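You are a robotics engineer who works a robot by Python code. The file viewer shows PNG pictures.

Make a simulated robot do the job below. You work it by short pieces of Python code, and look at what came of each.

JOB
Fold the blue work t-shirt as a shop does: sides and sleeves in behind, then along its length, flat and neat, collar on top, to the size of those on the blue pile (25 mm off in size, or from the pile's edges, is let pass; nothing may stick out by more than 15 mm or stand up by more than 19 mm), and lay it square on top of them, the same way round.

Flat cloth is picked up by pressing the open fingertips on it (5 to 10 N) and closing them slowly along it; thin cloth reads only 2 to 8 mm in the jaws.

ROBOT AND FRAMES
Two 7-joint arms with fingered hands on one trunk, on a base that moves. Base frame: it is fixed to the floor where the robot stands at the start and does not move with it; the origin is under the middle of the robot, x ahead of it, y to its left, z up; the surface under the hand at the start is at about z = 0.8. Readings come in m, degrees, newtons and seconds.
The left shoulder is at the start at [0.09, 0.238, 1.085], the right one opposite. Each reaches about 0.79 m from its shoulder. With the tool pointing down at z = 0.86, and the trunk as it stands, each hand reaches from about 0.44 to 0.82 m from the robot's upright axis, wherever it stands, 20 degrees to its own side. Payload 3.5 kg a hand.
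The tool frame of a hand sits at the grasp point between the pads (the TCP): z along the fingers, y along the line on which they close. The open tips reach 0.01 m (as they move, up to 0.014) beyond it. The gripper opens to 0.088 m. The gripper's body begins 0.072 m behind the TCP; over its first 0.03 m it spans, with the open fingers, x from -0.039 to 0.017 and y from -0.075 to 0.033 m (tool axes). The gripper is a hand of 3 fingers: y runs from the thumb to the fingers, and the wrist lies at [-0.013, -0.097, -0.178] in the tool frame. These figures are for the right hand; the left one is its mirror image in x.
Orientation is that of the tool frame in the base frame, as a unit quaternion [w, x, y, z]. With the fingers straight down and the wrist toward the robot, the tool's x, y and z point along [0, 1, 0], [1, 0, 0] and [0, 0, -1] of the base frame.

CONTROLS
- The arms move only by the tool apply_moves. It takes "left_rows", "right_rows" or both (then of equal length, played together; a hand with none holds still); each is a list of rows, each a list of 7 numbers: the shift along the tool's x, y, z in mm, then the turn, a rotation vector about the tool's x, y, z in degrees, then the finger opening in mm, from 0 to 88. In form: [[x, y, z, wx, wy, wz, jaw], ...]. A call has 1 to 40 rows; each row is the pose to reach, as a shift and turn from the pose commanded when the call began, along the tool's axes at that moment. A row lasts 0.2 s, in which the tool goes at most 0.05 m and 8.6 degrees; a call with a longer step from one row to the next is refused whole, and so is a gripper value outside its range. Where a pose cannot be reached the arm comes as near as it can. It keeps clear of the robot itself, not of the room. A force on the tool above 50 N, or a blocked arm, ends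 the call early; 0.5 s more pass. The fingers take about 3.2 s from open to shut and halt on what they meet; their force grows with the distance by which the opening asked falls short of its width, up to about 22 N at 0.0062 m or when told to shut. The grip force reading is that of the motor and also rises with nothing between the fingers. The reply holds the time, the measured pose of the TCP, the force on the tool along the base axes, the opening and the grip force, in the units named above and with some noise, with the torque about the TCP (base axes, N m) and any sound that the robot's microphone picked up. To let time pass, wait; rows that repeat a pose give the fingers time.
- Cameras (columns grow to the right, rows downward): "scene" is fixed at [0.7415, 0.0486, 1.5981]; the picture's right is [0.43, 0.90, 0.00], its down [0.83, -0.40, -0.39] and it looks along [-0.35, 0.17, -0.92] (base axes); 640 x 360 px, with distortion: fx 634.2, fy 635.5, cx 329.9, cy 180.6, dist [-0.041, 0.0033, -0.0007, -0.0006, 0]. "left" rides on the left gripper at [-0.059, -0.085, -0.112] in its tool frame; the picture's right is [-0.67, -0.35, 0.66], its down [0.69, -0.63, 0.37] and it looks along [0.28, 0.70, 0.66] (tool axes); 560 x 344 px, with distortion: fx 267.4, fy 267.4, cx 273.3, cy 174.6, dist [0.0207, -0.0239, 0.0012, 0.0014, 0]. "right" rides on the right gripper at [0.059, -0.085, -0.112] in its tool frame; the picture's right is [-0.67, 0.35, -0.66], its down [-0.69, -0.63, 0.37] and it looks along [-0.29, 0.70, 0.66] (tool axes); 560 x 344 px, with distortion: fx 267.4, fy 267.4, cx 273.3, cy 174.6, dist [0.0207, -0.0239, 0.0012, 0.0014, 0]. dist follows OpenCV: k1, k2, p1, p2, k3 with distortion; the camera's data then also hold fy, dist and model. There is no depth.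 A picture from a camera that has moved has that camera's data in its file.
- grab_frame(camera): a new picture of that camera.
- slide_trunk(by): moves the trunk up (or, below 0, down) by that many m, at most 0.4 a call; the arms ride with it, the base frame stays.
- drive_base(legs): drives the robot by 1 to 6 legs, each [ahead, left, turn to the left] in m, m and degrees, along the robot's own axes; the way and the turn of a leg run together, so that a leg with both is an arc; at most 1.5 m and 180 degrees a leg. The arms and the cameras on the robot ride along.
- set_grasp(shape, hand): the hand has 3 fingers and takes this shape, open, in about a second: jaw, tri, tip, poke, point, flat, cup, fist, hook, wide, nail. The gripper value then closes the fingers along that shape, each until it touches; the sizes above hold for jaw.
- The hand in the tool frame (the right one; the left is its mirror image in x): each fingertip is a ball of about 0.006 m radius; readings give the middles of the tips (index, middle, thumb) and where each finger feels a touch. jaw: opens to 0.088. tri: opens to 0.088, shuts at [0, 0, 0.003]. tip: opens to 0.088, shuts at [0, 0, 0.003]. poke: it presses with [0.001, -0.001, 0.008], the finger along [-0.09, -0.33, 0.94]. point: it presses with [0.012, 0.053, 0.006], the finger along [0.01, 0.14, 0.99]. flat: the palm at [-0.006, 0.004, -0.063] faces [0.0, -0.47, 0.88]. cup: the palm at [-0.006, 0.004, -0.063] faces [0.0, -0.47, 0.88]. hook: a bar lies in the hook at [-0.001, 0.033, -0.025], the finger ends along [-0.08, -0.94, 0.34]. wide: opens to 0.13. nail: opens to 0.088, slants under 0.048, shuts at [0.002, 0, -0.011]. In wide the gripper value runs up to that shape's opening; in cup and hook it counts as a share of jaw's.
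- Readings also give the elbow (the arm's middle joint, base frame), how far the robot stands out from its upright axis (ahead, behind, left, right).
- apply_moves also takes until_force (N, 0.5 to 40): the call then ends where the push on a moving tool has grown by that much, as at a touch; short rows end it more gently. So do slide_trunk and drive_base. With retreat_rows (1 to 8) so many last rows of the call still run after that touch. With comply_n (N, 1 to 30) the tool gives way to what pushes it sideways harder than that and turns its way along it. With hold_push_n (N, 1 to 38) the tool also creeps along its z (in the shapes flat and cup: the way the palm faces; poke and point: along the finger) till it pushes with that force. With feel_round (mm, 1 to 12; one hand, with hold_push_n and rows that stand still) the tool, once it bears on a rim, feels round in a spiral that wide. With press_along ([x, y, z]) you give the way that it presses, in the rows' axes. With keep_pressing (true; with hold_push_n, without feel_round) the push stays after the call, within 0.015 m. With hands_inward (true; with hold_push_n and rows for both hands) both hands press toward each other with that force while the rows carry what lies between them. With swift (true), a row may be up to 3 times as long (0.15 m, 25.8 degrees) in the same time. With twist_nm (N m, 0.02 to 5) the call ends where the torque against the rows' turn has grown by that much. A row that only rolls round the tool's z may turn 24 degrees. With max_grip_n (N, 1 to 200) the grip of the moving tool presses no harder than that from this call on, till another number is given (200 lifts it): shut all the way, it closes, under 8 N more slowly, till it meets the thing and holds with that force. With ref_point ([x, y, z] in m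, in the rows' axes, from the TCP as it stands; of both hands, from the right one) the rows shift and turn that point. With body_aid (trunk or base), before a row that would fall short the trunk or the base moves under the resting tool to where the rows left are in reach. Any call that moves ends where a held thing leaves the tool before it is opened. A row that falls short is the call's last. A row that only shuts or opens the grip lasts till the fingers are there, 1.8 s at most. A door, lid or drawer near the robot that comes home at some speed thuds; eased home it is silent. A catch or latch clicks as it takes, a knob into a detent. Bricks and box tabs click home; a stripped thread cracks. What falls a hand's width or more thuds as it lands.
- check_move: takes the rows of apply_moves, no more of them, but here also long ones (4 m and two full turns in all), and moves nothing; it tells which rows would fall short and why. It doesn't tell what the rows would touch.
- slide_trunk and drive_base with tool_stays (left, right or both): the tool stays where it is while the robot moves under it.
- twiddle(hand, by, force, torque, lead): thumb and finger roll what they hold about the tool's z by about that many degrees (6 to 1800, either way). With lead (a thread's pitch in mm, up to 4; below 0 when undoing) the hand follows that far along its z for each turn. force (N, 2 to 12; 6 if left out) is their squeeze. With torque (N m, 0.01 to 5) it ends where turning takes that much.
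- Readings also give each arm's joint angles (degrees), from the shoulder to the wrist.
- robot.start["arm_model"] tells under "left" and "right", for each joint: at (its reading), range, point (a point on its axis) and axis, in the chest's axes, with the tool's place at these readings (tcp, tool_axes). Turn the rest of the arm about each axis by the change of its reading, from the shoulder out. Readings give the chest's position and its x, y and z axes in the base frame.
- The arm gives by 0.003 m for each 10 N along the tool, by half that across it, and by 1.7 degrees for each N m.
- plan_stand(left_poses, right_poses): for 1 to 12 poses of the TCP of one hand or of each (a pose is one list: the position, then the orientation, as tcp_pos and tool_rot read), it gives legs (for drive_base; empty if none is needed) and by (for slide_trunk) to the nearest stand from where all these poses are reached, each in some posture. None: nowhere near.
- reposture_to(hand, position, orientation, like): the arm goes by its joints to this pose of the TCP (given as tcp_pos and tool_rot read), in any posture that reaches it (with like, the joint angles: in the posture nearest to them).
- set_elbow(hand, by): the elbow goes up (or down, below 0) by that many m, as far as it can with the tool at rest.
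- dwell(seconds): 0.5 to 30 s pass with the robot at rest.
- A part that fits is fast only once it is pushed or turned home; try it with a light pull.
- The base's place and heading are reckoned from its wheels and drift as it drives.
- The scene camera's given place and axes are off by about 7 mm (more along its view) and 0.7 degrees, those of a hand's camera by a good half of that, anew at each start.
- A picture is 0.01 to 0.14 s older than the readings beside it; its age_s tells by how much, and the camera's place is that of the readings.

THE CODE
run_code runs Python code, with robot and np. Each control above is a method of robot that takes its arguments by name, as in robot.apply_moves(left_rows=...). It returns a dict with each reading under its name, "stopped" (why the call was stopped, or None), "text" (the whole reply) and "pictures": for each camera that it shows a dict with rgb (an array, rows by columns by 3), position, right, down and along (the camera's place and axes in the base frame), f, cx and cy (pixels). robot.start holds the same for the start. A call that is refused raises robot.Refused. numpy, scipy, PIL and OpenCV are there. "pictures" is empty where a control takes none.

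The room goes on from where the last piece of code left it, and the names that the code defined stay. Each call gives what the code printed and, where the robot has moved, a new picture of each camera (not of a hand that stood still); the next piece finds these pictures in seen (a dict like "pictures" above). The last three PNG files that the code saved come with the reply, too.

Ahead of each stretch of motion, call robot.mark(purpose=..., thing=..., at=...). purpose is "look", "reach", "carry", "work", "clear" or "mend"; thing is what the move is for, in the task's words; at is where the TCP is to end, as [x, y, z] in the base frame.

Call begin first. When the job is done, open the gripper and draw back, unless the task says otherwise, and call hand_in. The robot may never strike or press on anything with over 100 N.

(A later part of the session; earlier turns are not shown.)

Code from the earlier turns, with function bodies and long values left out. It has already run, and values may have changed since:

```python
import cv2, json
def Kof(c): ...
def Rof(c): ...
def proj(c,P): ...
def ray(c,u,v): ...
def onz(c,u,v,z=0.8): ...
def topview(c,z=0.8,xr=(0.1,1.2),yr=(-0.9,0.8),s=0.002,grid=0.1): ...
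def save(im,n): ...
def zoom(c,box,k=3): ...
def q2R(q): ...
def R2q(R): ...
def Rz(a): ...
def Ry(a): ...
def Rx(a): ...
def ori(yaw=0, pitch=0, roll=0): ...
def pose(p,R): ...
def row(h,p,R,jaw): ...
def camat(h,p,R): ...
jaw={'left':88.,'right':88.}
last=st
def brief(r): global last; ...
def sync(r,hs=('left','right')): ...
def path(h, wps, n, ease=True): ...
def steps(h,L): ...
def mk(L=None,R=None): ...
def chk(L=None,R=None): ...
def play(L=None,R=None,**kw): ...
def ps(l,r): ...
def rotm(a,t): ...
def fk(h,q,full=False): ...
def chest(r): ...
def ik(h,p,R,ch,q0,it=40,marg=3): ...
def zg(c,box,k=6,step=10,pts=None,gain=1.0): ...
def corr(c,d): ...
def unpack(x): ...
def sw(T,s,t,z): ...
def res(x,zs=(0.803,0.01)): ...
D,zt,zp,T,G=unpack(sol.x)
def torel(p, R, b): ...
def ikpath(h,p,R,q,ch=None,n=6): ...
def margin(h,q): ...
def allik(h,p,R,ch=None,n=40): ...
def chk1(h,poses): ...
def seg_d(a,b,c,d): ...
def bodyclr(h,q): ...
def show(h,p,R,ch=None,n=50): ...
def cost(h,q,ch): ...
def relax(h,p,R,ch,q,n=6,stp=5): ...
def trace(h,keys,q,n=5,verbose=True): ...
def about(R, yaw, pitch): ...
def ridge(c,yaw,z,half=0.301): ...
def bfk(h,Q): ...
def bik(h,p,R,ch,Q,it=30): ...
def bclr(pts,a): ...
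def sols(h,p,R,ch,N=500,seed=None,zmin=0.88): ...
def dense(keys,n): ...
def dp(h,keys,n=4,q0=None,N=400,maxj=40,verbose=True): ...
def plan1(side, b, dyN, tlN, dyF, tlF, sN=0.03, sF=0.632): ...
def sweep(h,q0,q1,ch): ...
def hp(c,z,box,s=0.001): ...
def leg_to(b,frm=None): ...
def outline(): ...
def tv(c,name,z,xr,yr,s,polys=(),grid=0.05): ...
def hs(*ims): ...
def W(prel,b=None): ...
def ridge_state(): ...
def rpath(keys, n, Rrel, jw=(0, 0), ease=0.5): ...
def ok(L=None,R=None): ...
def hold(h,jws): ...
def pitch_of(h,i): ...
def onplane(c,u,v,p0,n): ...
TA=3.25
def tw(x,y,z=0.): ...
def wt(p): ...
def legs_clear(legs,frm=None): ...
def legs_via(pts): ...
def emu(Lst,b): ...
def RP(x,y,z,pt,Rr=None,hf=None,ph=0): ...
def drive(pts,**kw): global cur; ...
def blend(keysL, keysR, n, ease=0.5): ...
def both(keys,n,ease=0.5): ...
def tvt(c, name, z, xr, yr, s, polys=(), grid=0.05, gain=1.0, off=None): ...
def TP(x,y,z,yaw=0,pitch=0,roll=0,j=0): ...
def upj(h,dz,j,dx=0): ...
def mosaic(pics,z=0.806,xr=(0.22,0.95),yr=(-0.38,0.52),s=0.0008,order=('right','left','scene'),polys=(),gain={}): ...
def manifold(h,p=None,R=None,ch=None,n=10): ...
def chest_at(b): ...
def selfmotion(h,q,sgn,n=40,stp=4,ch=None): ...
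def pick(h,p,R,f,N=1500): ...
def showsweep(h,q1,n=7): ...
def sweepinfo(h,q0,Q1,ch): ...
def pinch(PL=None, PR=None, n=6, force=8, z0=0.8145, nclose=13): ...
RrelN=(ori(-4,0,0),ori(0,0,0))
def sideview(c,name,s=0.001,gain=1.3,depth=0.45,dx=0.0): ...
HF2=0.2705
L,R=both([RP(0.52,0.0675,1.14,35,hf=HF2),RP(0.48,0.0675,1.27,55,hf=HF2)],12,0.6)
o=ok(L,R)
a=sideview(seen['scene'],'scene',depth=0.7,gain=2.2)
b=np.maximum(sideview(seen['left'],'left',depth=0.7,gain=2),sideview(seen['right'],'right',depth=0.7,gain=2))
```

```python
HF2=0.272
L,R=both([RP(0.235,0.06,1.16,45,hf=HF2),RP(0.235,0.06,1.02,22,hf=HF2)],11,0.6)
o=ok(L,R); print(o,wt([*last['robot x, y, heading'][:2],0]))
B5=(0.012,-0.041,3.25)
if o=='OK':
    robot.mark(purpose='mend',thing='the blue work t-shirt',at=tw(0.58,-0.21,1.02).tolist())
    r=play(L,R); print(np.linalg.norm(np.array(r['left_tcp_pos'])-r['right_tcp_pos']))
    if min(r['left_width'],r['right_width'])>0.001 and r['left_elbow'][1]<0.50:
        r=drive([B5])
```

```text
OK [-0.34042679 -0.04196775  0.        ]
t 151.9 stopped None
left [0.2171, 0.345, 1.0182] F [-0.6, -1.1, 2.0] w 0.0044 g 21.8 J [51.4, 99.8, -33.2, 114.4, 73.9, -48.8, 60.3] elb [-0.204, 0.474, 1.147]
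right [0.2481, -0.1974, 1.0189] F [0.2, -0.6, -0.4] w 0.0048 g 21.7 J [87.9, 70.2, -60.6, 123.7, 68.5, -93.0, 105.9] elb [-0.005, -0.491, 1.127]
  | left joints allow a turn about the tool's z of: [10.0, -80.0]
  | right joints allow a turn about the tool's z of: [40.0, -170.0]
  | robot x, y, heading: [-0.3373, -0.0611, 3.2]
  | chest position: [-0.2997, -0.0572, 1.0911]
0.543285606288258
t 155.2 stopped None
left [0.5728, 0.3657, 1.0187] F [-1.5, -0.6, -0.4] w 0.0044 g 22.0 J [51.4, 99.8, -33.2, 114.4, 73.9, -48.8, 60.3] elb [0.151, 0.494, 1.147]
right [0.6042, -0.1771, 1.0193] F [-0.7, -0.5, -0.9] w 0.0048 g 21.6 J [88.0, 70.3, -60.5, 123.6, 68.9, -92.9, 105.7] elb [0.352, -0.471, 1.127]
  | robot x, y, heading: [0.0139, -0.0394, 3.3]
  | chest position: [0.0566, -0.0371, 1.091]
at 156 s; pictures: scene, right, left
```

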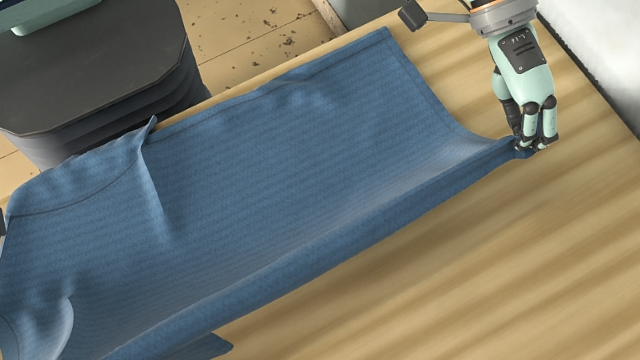

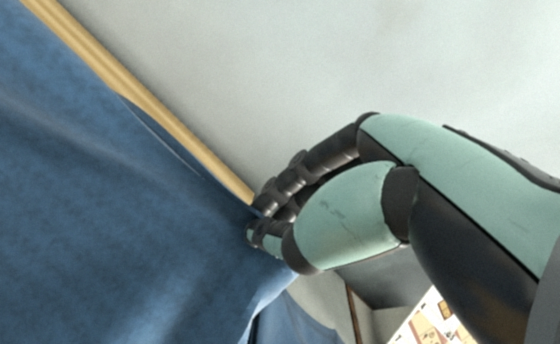

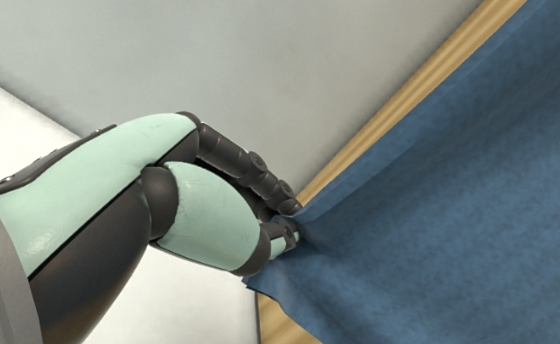

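```python
L,R=both([RP(0.738,0.06,0.965,25,hf=HF2)],9,0.7)
o=ok(L,R); print(o)
if o=='OK':
    robot.mark(purpose='mend',thing='the blue work t-shirt',at=R[-1][0].tolist())
    r=play(L,R); print(np.linalg.norm(np.array(r['left_tcp_pos'])-r['right_tcp_pos']))
    V6={k:robot.grab_frame(camera=k)['pictures'][k] for k in ['right','scene','left']}
    save(tvt(V6['scene'],'scene',0.805,(0.2,0.85),(-0.34,0.5),0.0007,gain=1.4),'a.png')
```

```text
OK
t 159.0 stopped None
left [0.7182, 0.3738, 0.9648] F [-0.9, -0.5, 1.3] w 0.0044 g 22.4 J [64.5, 68.9, -39.5, 80.0, 66.3, -47.1, 40.1] elb [0.273, 0.447, 1.053]
right [0.7493, -0.1697, 0.9648] F [-1.4, -0.4, -1.4] w 0.0048 g 22.2 J [85.0, 54.0, -63.8, 88.5, 50.1, -68.1, 86.3] elb [0.395, -0.41, 1.08]
  | left joints allow a turn about the tool's z of: [70.0, -120.0]
  | right joints allow a turn about the tool's z of: [100.0, -30.0]
  | robot x, y, heading: [0.0138, -0.0394, 3.3]
  | chest position: [0.0578, -0.037, 1.0907]
0.5443890704266572
at 162 s; pictures: scene, right, left, a.png
```

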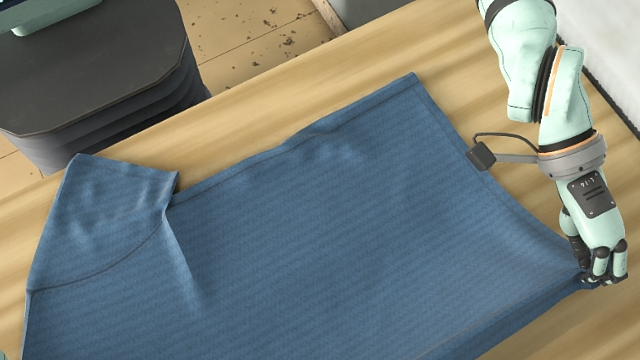

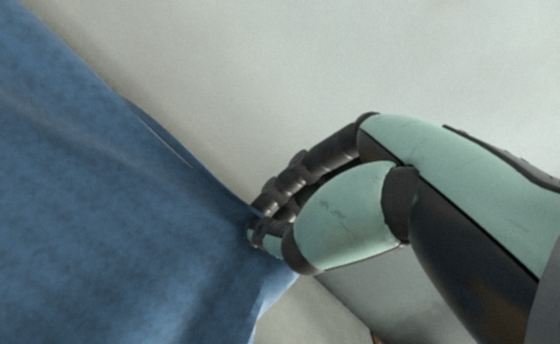

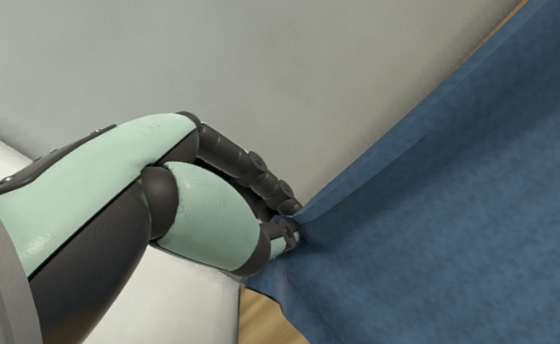

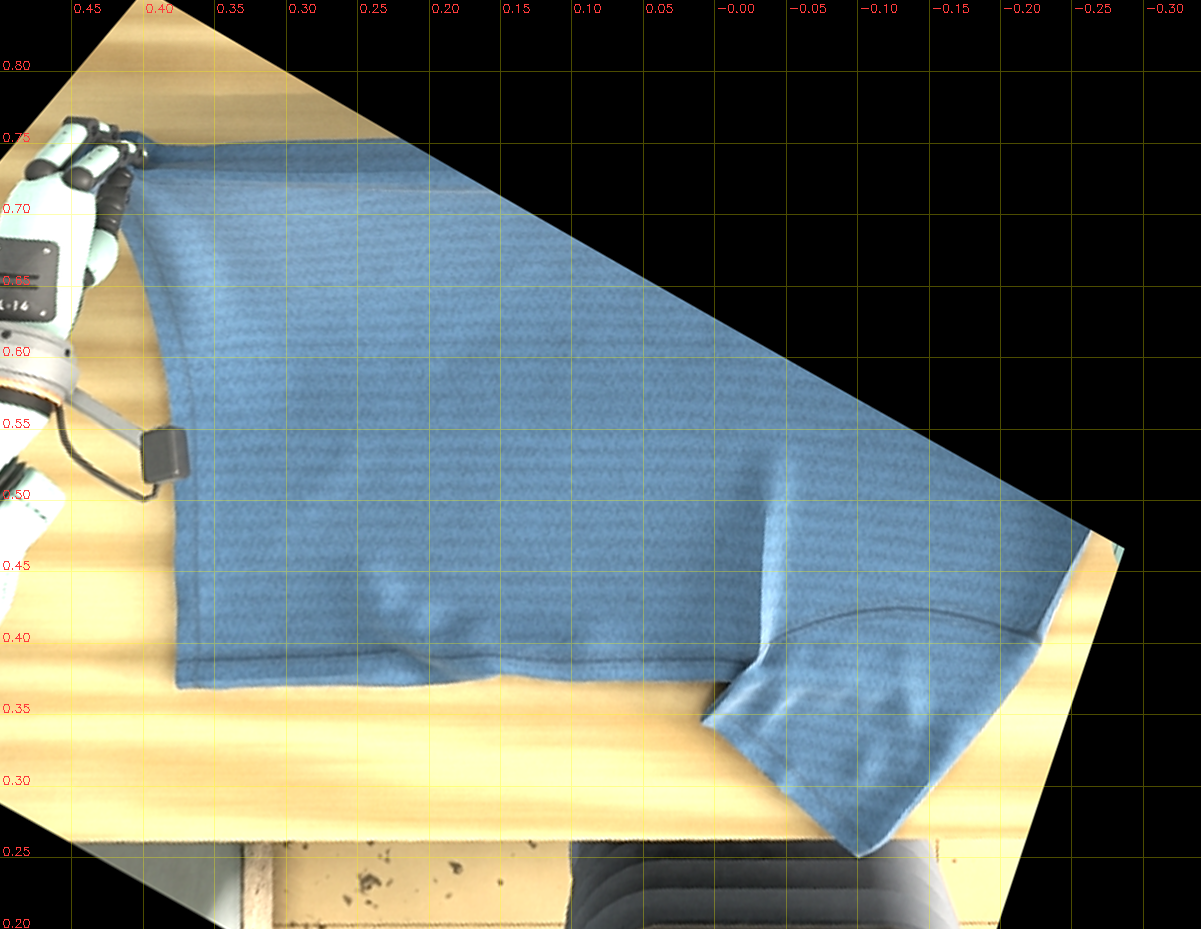

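```python
def RP2(xl,xr,z,pt,yl=0.332,yr=-0.212,j=0,Rr=None):
    Rr=Rr or RrelN; M=Rz(TA)@Ry(-pt); return (tw(xl,yl,z),M@Rr[0],j),(tw(xr,yr,z),M@Rr[1],j)
L,R=both([RP2(0.733,0.732,0.875,25),RP2(0.722,0.726,0.848,28),RP2(0.700,0.713,0.825,32)],14,0.5)
o=ok(L,R); print(o)
if o=='OK':
    robot.mark(purpose='work',thing='the blue work t-shirt',at=R[-1][0].tolist())
    r=play(L,R)
    V6={k:robot.grab_frame(camera=k)['pictures'][k] for k in ['right','scene','left']}
    save(tvt(V6['scene'],'scene',0.805,(0.2,0.85),(-0.34,0.5),0.0007,gain=1.4),'a.png')
```

```text
OK
t 168.5 stopped None
left [0.6804, 0.3708, 0.8248] F [-2.0, -0.6, 1.9] w 0.0044 g 22.0 J [38.7, 58.5, -27.4, 85.0, 28.8, -30.0, 50.6] elb [0.22, 0.441, 0.948]
right [0.7238, -0.1711, 0.8254] F [0.5, -0.6, -0.5] w 0.0048 g 21.7 J [66.7, 48.6, -65.4, 89.8, 16.1, -61.9, 103.1] elb [0.37, -0.415, 0.987]
  | left joints allow a turn about the tool's z of: [20.0, -160.0]
  | right joints allow a turn about the tool's z of: [120.0, -150.0]
  | robot x, y, heading: [0.0138, -0.0394, 3.3]
  | chest position: [0.057, -0.0371, 1.0908]
at 169 s; pictures: scene, right, left, a.png
```

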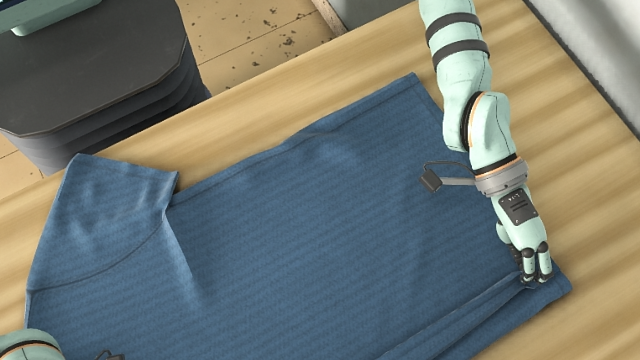

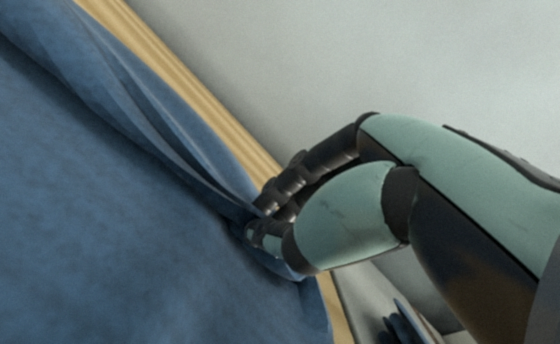

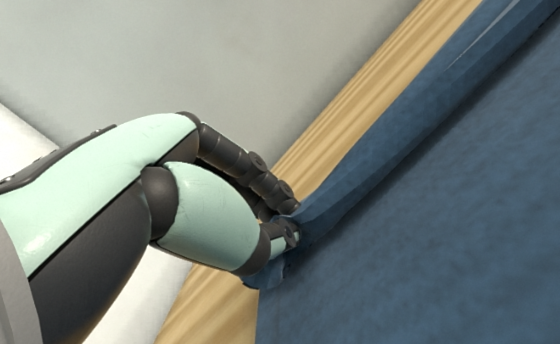

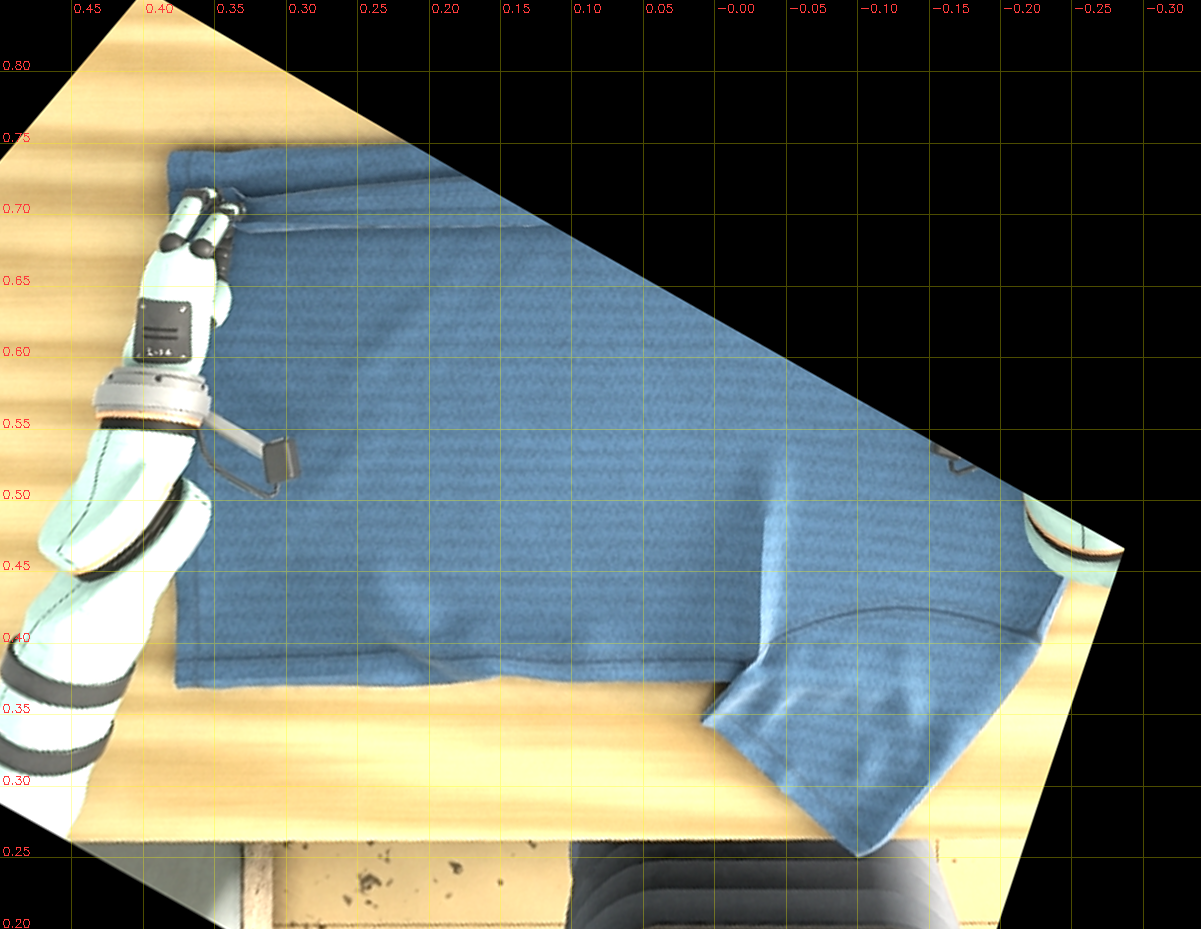

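```python
R=[upj('right',0,18),upj('right',0,34)]+[(p,Rm,max(j,34)) for p,Rm,j in path('right',[TP(0.700,-0.212,0.85,0,25,0,34),TP(0.68,-0.20,0.96,5,5,0,44)],8)]
o=ok(None,R); print(o)
if o=='OK':
    robot.mark(purpose='reach',thing='the far sleeve of the blue work t-shirt',at=tw(0.78,-0.12,0.82).tolist())
    r=play(None,R)
    V6={k:robot.grab_frame(camera=k)['pictures'][k] for k in ['right']}
    save(hs(tvt(V6['right'],'right',0.808,(0.6,0.92),(-0.34,0.1),0.0006,grid=0.05,gain=1.4),zg(V6['right'],(0,0,300,344),2,50,gain=1.4)),'a.png')
```

```text
OK
t 172.4 stopped None
left [0.6803, 0.3712, 0.8248] F [-1.2, -0.9, 0.6] w 0.0044 g 22.0 J [38.7, 58.5, -27.5, 84.9, 28.8, -29.9, 50.6] elb [0.22, 0.441, 0.949]
right [0.6904, -0.1608, 0.9599] F [1.4, -1.5, -0.7] w 0.0422 g 0.0 J [90.1, 56.0, -64.4, 89.8, 80.9, -79.7, 75.9] elb [0.395, -0.411, 1.107]
  | right joints allow a turn about the tool's z of: [110.0, -100.0]
  | robot x, y, heading: [0.0138, -0.0394, 3.3]
  | chest position: [0.0571, -0.037, 1.0916]
at 172 s; pictures: scene, right, a.png
```

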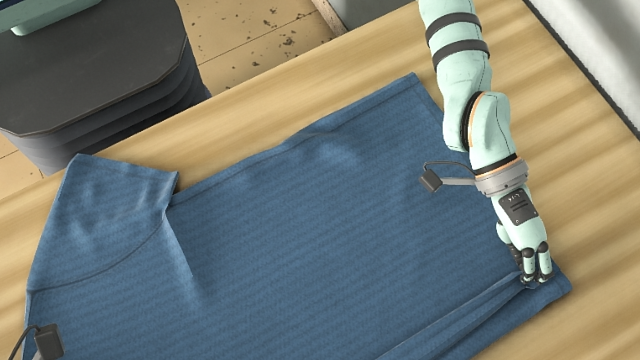

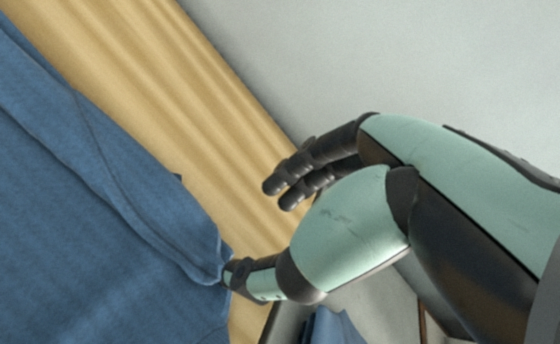

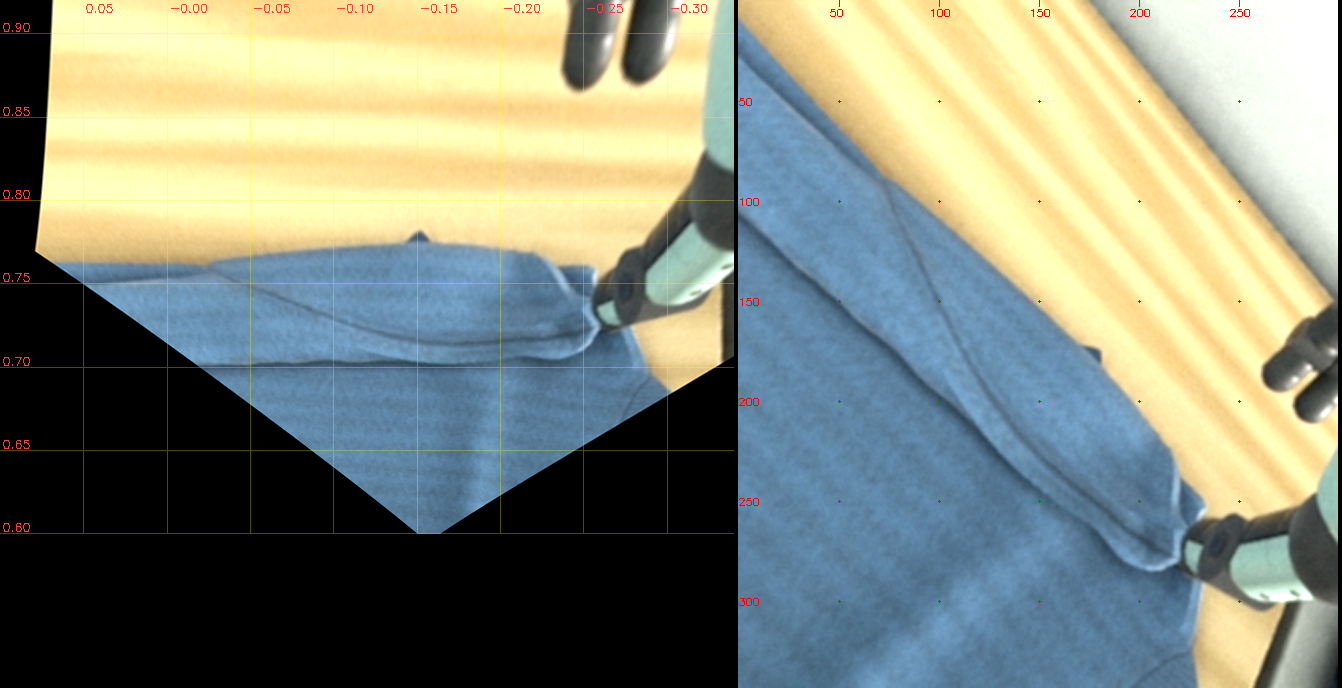

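```python
L=[upj('left',0,16),upj('left',0,30)]+[(p,Rm,max(j,30)) for p,Rm,j in path('left',[TP(0.675,0.332,0.838,-4,28,0,30),TP(0.62,0.30,0.96,-5,5,0,44)],8)]
B6=(0.036,0.015,3.25)
o=ok(L,None); print(o,legs_clear(legs_via([B6])))
if o=='OK':
    robot.mark(purpose='clear',thing='the blue work t-shirt',at=L[-1][0].tolist())
    r=play(L,None)
    robot.mark(purpose='reach',thing='the far sleeve of the blue work t-shirt',at=tw(0.78,-0.15,0.81).tolist())
    r=drive([B6])
    V7={k:robot.grab_frame(camera=k)['pictures'][k] for k in ['right','left','scene']}
    save(hs(tvt(V7['right'],'right',0.803,(0.66,0.84),(-0.28,0.02),0.0004,grid=0.02,gain=1.4),tvt(V6['right'],'right',0.803,(0.66,0.84),(-0.28,0.02),0.0004,grid=0.02,gain=1.4)),'a.png')
    save(tvt(V7['left'],'left',0.808,(0.6,0.82),(0.0,0.42),0.0004,grid=0.02,gain=1.5),'b.png')
```

```text
OK (np.float64(0.029), (np.float64(0.036), np.float64(0.015), 3.2))
t 176.7 stopped None
left [0.6027, 0.3344, 0.9592] F [0.2, -1.3, -0.5] w 0.0432 g 0.0 J [62.2, 80.5, -38.1, 101.4, 88.3, -73.3, 54.6] elb [0.231, 0.474, 1.087]
right [0.6901, -0.161, 0.9601] F [1.9, -1.8, -0.5] w 0.0422 g 0.1 J [90.3, 56.2, -64.3, 90.0, 81.1, -79.9, 76.1] elb [0.395, -0.412, 1.107]
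  | left joints allow a turn about the tool's z of: [110.0, -80.0]
  | robot x, y, heading: [0.0138, -0.0394, 3.3]
  | chest position: [0.0575, -0.037, 1.0903]
t 178.3 stopped None
left [0.6261, 0.389, 0.9593] F [-1.8, -1.3, 3.1] w 0.0432 g 0.1 J [62.2, 80.6, -38.1, 101.5, 88.3, -73.3, 54.6] elb [0.254, 0.529, 1.088]
right [0.7128, -0.1065, 0.9603] F [-0.1, -1.5, 0.2] w 0.0422 g 0.1 J [90.3, 56.2, -64.3, 90.1, 81.1, -79.9, 76.2] elb [0.417, -0.357, 1.107]
  | robot x, y, heading: [0.0422, 0.015, 3.2]
  | chest position: [0.0807, 0.0184, 1.0903]
at 178 s; pictures: scene, right, left, a.png, b.png
```

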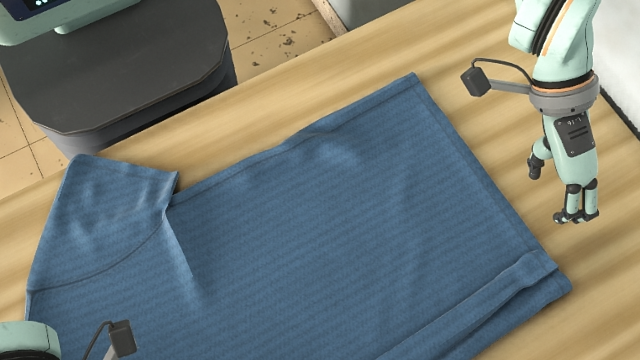

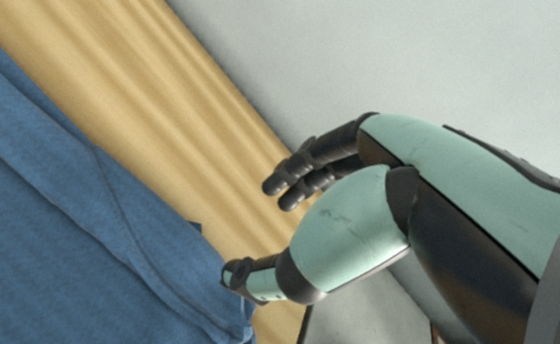

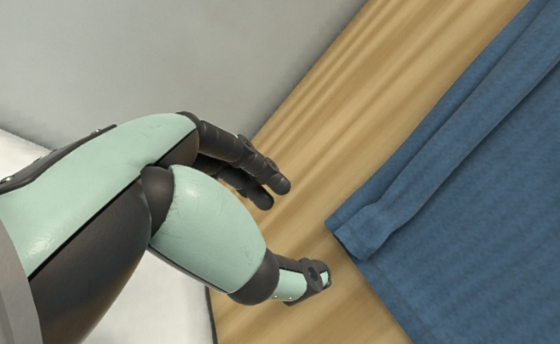

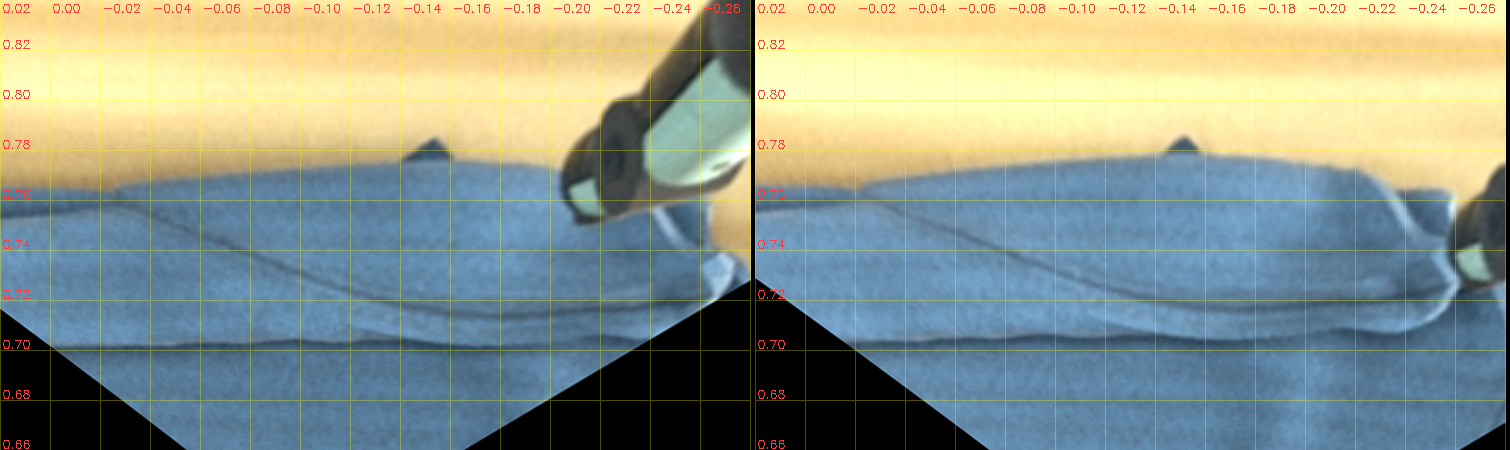

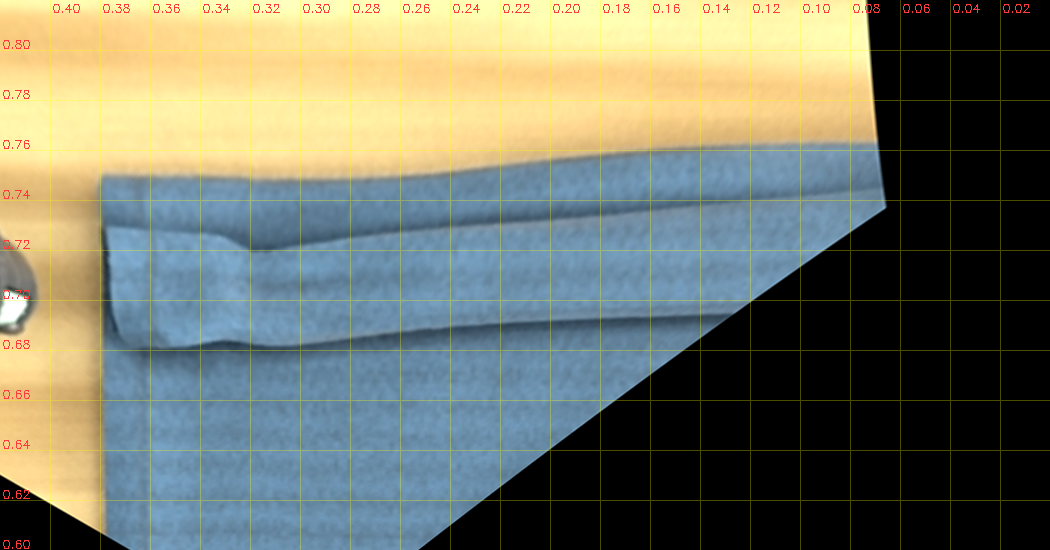

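```python
robot.mark(purpose='mend',thing='the far sleeve of the blue work t-shirt',at=tw(0.777,-0.153,0.81).tolist())
Rp_=ori(TA+8,25); ft=np.array([0.0017,0.0012,0.0034])
def PK(x,y,z): return (tw(x,y,z)-Rp_@ft,Rp_,0)
jaw['right']=0.
R=path('right',[PK(0.78,-0.153,0.87),PK(0.779,-0.153,0.822)],9)
L=path('left',[TP(0.69,0.30,0.93,0,5,0,30)],9)
o=ok(L,R+[PK(0.777,-0.153,0.805),PK(0.835,-0.153,0.805)]); print(o)
if o=='OK':
    r=robot.set_grasp(shape='poke',hand='right')
    r=play(L,R); print(r['right_fingertips'])
    c=robot.grab_frame(camera='right')['pictures']['right']
    tip=np.array(r['right_tcp_pos'])+q2R(r['right_tool_rot'])@np.array(r['right_fingertips'][0]); print(wt(tip))
    save(zg(c,(130,130,330,320),5,50,pts=[tip],gain=1.6),'a.png')
```

```text
Traceback (most recent call last):
  File "code80", line 8, in <module>
    o=ok(L,R+[PK(0.777,-0.153,0.805),PK(0.835,-0.153,0.805)]); print(o)
  File "code32", line 3, in ok
    r=robot.check_move(**mk(L,R)); t=r['text']
Refused: give rows for one hand, or as many for the one as for the other
at 178 s; pictures: none, as the robot has not moved
```

```python
o=ok(L+[L[-1]]*2,R+[PK(0.777,-0.153,0.805),PK(0.835,-0.153,0.805)]); print(o)
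if o=='OK':
    r=robot.set_grasp(shape='poke',hand='right')
    r=play(L,R); print(r['right_fingertips'])
    c=robot.grab_frame(camera='right')['pictures']['right']
    tip=np.array(r['right_tcp_pos'])+q2R(r['right_tool_rot'])@np.array(r['right_fingertips'][0]); print(wt(tip))
    save(zg(c,(130,130,330,320),5,50,pts=[tip],gain=1.6),'a.png')
```

```text
OK
t 182.3 stopped None
left [0.6715, 0.3377, 0.9305] F [-1.3, -1.6, 2.2] w 0.0309 g 0.1 J [68.9, 66.9, -44.1, 94.7, 78.4, -79.9, 66.0] elb [0.312, 0.49, 1.058]
right [0.7838, -0.1112, 0.8248] F [-0.7, -1.2, -0.7] w 0.0 g 0.1 J [70.6, 45.5, -62.4, 75.9, 30.4, -44.5, 77.2] elb [0.407, -0.341, 0.996]
  | left joints allow a turn about the tool's z of: [100.0, -80.0]
  | right joints allow a turn about the tool's z of: [100.0, -30.0]
  | robot x, y, heading: [0.0421, 0.0147, 3.2]
  | chest position: [0.0805, 0.0175, 1.0899]
[[0.0017, 0.0005, 0.0026], [-0.0073, -0.0033, -0.0391], [0.0053, -0.0036, -0.0341]]
[ 0.77753044 -0.15355011  0.82265847]
at 182 s; pictures: scene, right, left, a.png
```

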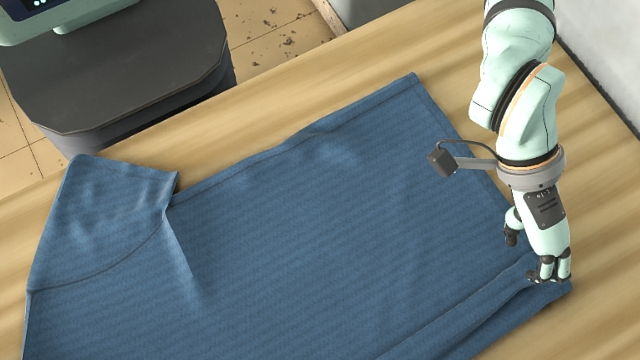

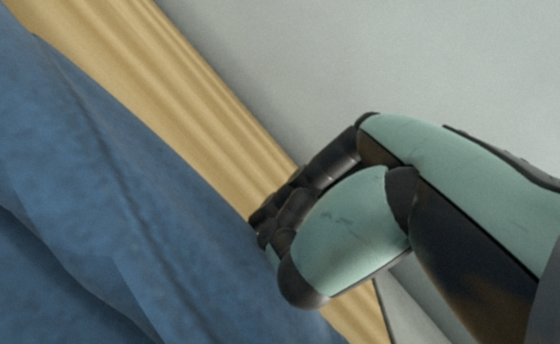

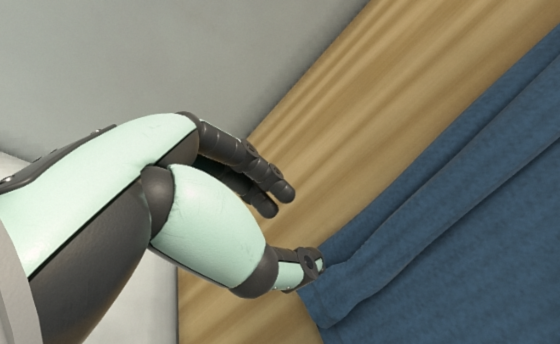

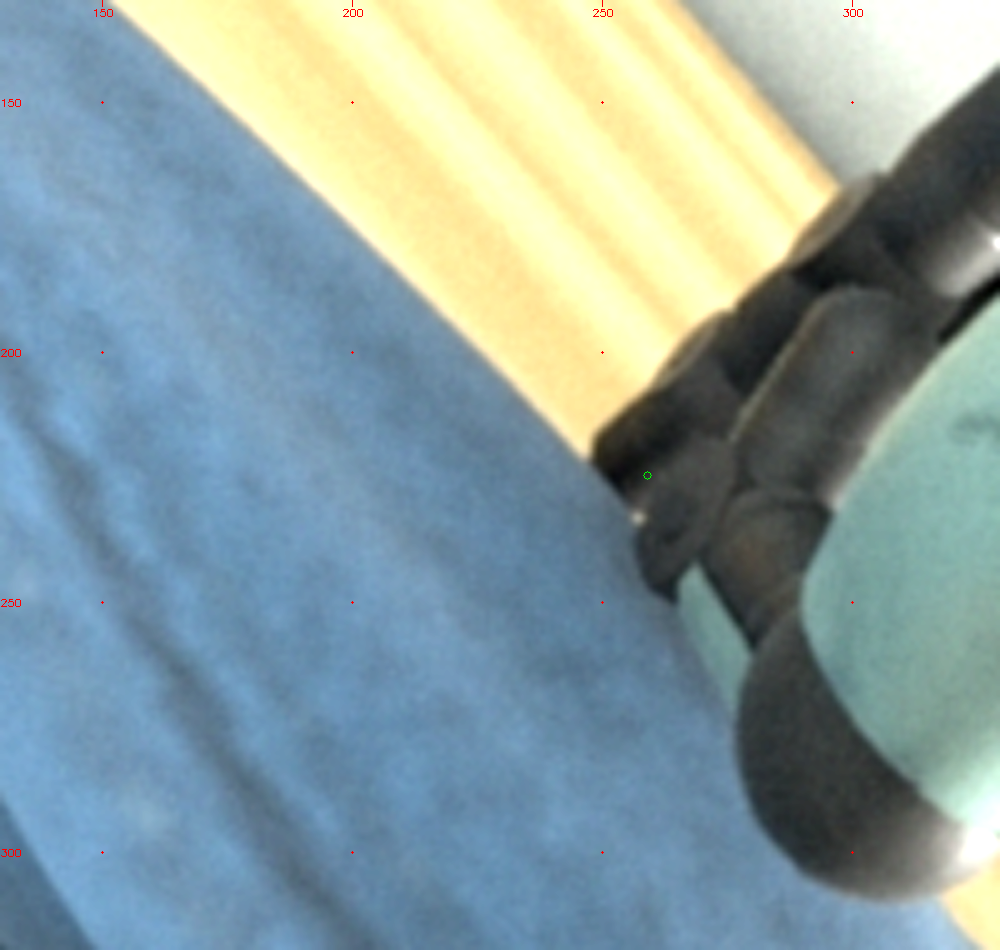

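```python
R=[PK(0.777,-0.153,0.814),PK(0.776,-0.153,0.808),PK(0.776,-0.153,0.8045),PK(0.776,-0.153,0.8045)]+[PK(x,-0.153,0.8045) for x in np.linspace(0.78,0.838,9)]+[PK(0.838,-0.153,0.815),PK(0.825,-0.153,0.84),PK(0.80,-0.153,0.87),PK(0.78,-0.153,0.89)]
o=ok(None,R); print(o)
if o=='OK':
    robot.mark(purpose='mend',thing='the far sleeve of the blue work t-shirt',at=tw(0.838,-0.153,0.81).tolist())
    r=play(None,R)
    c=robot.grab_frame(camera='right')['pictures']['right']
    save(tvt(c,'right',0.804,(0.68,0.92),(-0.28,0.02),0.0004,grid=0.02,gain=1.4),'a.png')
```

```text
OK
t 186.2 stopped None
left [0.6717, 0.3378, 0.9303] F [-1.8, -2.4, 1.2] w 0.0309 g 0.1 J [68.9, 66.8, -44.1, 94.6, 78.3, -79.8, 66.0] elb [0.312, 0.49, 1.058]
right [0.7853, -0.1116, 0.8925] F [-1.4, -0.6, 0.1] w 0.0 g 0.0 J [77.2, 50.3, -63.1, 81.1, 41.0, -50.4, 75.5] elb [0.414, -0.352, 1.037]
  | right joints allow a turn about the tool's z of: [110.0, -20.0]
  | robot x, y, heading: [0.0421, 0.0147, 3.2]
  | chest position: [0.0804, 0.0174, 1.0902]
at 186 s; pictures: scene, right, a.png
```

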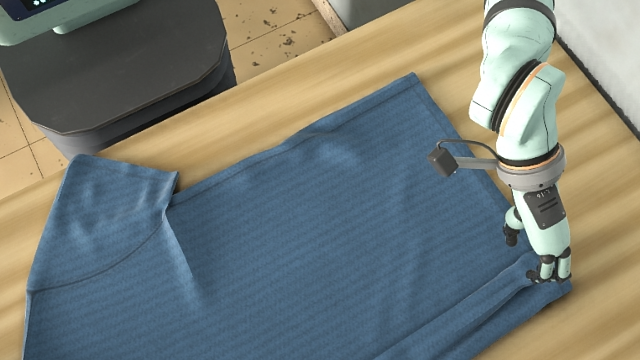

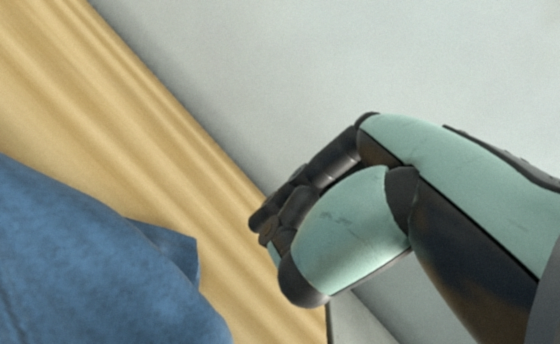

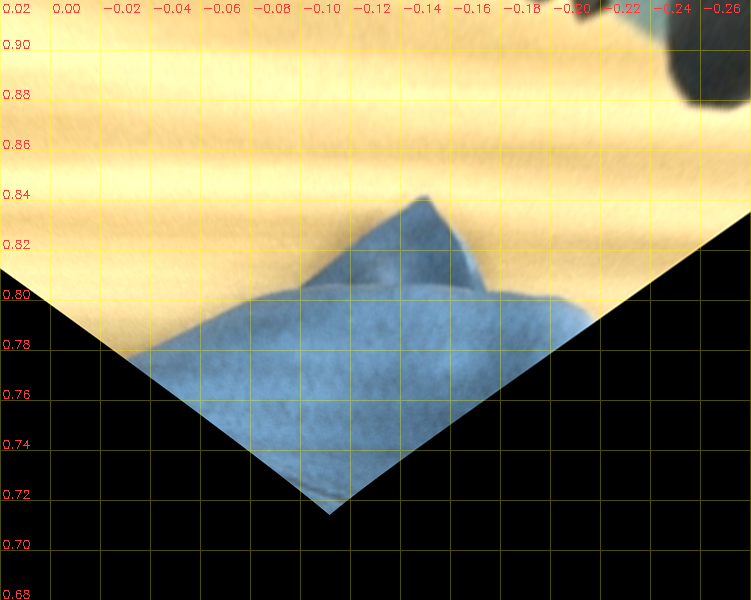

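```python
for yw,rl in [(8,0),(25,-12),(35,-18),(45,-25)]:
    P=TP(0.808,-0.143,0.808,yw,1,rl,30)
    Rr_=path('right',[TP(0.808,-0.143,0.83,yw,1,rl,30)],8)
    print(yw,rl,ok(None,Rr_+[P]))
    Q,c,el=sols('right',P[0],P[1],chest(last),300); print('   J4',Q[:,3].mean().round() if len(Q) else None)
```

```text
8 0 OK
   J4 26.0
25 -12 OK
   J4 30.0
35 -18 OK
   J4 35.0
45 -25 OK
   J4 41.0
at 186 s; pictures: scene
```

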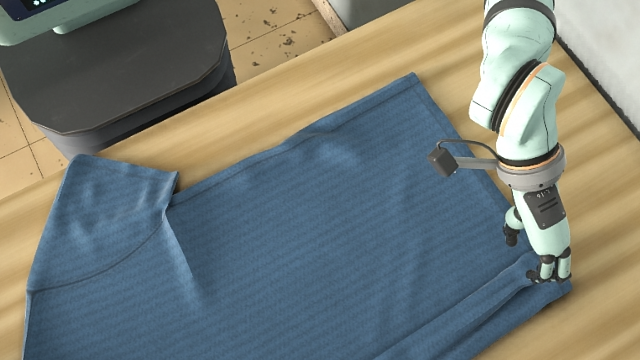

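```python
robot.mark(purpose='reach',thing='the far sleeve of the blue work t-shirt',at=tw(0.816,-0.146,0.812).tolist())
PR_=TP(0.815,-0.146,0.832,6,0.5,0,26)
print(ok(None,[TP(0.815,-0.146,0.806,6,0.5,0,26)]))
r=robot.set_grasp(shape='jaw',hand='right'); jaw['right']=88.
R=path('right',[TP(0.80,-0.15,0.875,7,8,0,26)],5); R=[(p,Rm,26) for p,Rm,j in R]
R+=[R[-1]]
r=play(None,R)
r,cl=pinch(None,PR_,n=5,force=7,nclose=8)
if r['right_force'][2]>4 and r['right_tcp_pos'][2]<0.8165:
    robot.mark(purpose='work',thing='the far sleeve of the blue work t-shirt',at=tw(0.558,-0.146,0.828).tolist())
    r=play(None,cl('right',PR_),hold_push_n=7); print(r['right_fingertips'])
```

```text
OK
t 188.9 stopped None
left [0.6716, 0.3378, 0.9304] F [-1.2, -2.6, 1.1] w 0.0309 g 0.0 J [68.9, 66.9, -44.0, 94.7, 78.3, -79.9, 66.0] elb [0.311, 0.49, 1.058]
right [0.8079, -0.1053, 0.8747] F [-1.3, -1.3, 0.0] w 0.0258 g 0.1 J [87.8, 40.6, -69.0, 56.9, 73.5, -55.0, 52.4] elb [0.442, -0.289, 1.063]
  | right joints allow a turn about the tool's z of: [60.0, -40.0]
  | robot x, y, heading: [0.0421, 0.0147, 3.2]
  | chest position: [0.0808, 0.0175, 1.0901]
t 190.5 stopped None
left [0.6717, 0.3379, 0.9303] F [-1.1, -2.9, 1.4] w 0.0309 g 0.1 J [68.9, 66.9, -44.0, 94.7, 78.3, -79.9, 66.1] elb [0.311, 0.491, 1.058]
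right [0.8241, -0.0995, 0.8314] F [0.3, -1.4, 0.7] w 0.0265 g 0.1 J [90.0, 24.3, -65.0, 25.0, 84.6, -54.6, 31.0] elb [0.449, -0.205, 1.049]
  | right joints allow a turn about the tool's z of: [20.0, 0.0]
  | robot x, y, heading: [0.0421, 0.0147, 3.2]
  | chest position: [0.0809, 0.0177, 1.0901]
t 191.6 stopped None
left [0.6713, 0.3383, 0.9302] F [-0.7, -2.1, 0.9] w 0.0309 g 0.0 J [68.8, 66.8, -44.1, 94.6, 78.3, -79.8, 66.0] elb [0.312, 0.49, 1.058]
right [0.823, -0.0996, 0.8117] F [0.8, -0.9, 5.5] w 0.0265 g 0.1 J [90.0, 19.3, -63.3, 15.1, 85.7, -51.4, 23.5] elb [0.446, -0.18, 1.042]
  | right hand out of reach, approached as far as the arm can: row 3 (row 3: the arm is stretched; short by 0.002 m and 0.0 degrees)
  | right joints allow a turn about the tool's z of: [10.0, 0.0]
  | robot x, y, heading: [0.0421, 0.0147, 3.2]
  | chest position: [0.08, 0.018, 1.0902]
t 194.9 stopped None
left [0.671, 0.3385, 0.9305] F [-0.2, -2.5, 1.8] w 0.0309 g 0.2 J [68.9, 66.8, -44.1, 94.5, 78.3, -79.8, 66.0] elb [0.312, 0.49, 1.058]
right [0.8234, -0.0986, 0.8095] F [0.5, 0.3, 7.6] w 0.0051 g 22.2 J [90.5, 17.5, -62.6, 11.4, 86.3, -49.9, 20.5] elb [0.445, -0.17, 1.042]
  | right_touch: [[0.0065, 0.0063, 0.0092], [-0.0071, 0.0055, 0.0086], -]
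  | right joints allow a turn about the tool's z of: [10.0, 0.0]
  | robot x, y, heading: [0.0421, 0.0147, 3.2]
  | chest position: [0.0794, 0.0184, 1.0902]
[[0.0064, 0.0059, 0.0021], [-0.01, 0.007, 0.0014], [-0.0016, -0.0002, -0.0012]]
at 195 s; pictures: scene, right
```

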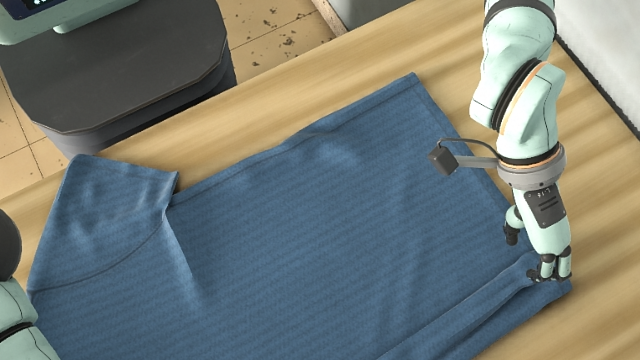

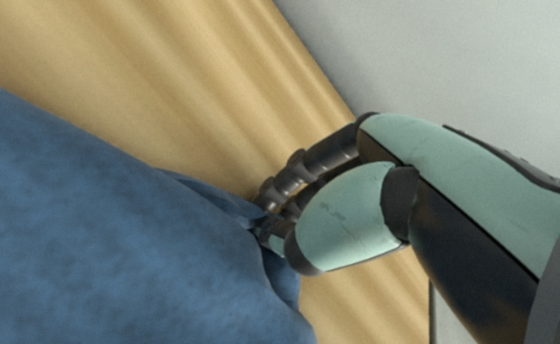

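```python
R=path('right',[TP(0.805,-0.146,0.86,5,3,0,0),TP(0.76,-0.146,0.945,3,10,0,0),TP(0.70,-0.146,0.972,2,18,0,0)],10)
o=ok(None,R); print(o)
if o=='OK': r=play(None,R)
V8={k:robot.grab_frame(camera=k)['pictures'][k] for k in ['right','left','scene']}
save(zoom(V8['left'],(250,0,560,344),2),'a.png')
```

```text
OK
t 197.4 stopped None
left [0.6717, 0.3376, 0.9304] F [-1.0, -1.5, 3.3] w 0.0309 g 0.2 J [68.9, 66.8, -44.1, 94.5, 78.3, -79.8, 66.0] elb [0.312, 0.49, 1.058]
right [0.7046, -0.1088, 0.9697] F [0.1, -1.6, -0.9] w 0.0037 g 22.3 J [84.0, 59.2, -60.4, 102.6, 62.8, -80.3, 89.9] elb [0.404, -0.379, 1.088]
  | right joints allow a turn about the tool's z of: [60.0, -140.0]
  | robot x, y, heading: [0.0421, 0.0147, 3.2]
  | chest position: [0.0803, 0.0173, 1.0902]
at 198 s; pictures: scene, right, a.png
```

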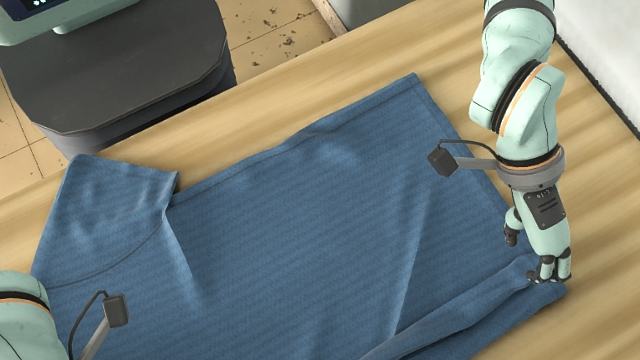

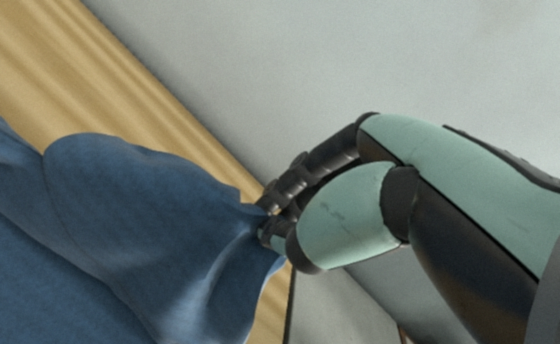

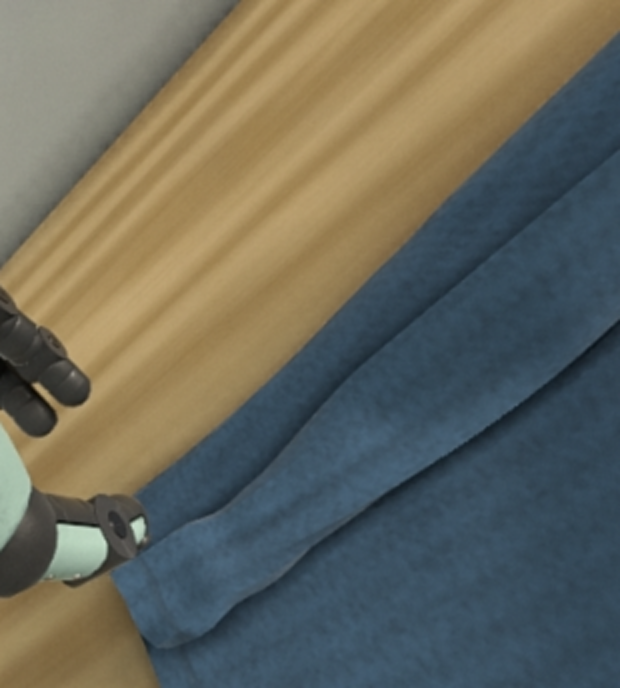

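```python
R=path('right',[TP(0.64,-0.146,0.94,1,22,0,0),TP(0.585,-0.146,0.875,0,26,0,0),TP(0.560,-0.146,0.828,0,28,0,0)],12)
o=ok(None,R); print(o)
if o=='OK': r=play(None,R)
V8={k:robot.grab_frame(camera=k)['pictures'][k] for k in ['right','left','scene']}
save(tvt(V8['scene'],'scene',0.805,(0.2,0.85),(-0.34,0.5),0.0007,gain=1.4),'a.png')
```

```text
OK
t 200.7 stopped None
left [0.6717, 0.3376, 0.9304] F [-1.0, -2.2, 3.4] w 0.0309 g 0.0 J [68.9, 66.8, -44.1, 94.5, 78.3, -79.9, 65.9] elb [0.312, 0.49, 1.058]
right [0.5642, -0.1159, 0.8263] F [0.8, -0.9, 0.2] w 0.0037 g 22.4 J [57.5, 60.2, -69.5, 130.6, 24.4, -96.0, 121.5] elb [0.346, -0.42, 0.986]
  | right joints allow a turn about the tool's z of: [100.0, -320.0]
  | robot x, y, heading: [0.0421, 0.0147, 3.2]
  | chest position: [0.0801, 0.0173, 1.0898]
at 201 s; pictures: scene, right, a.png
```

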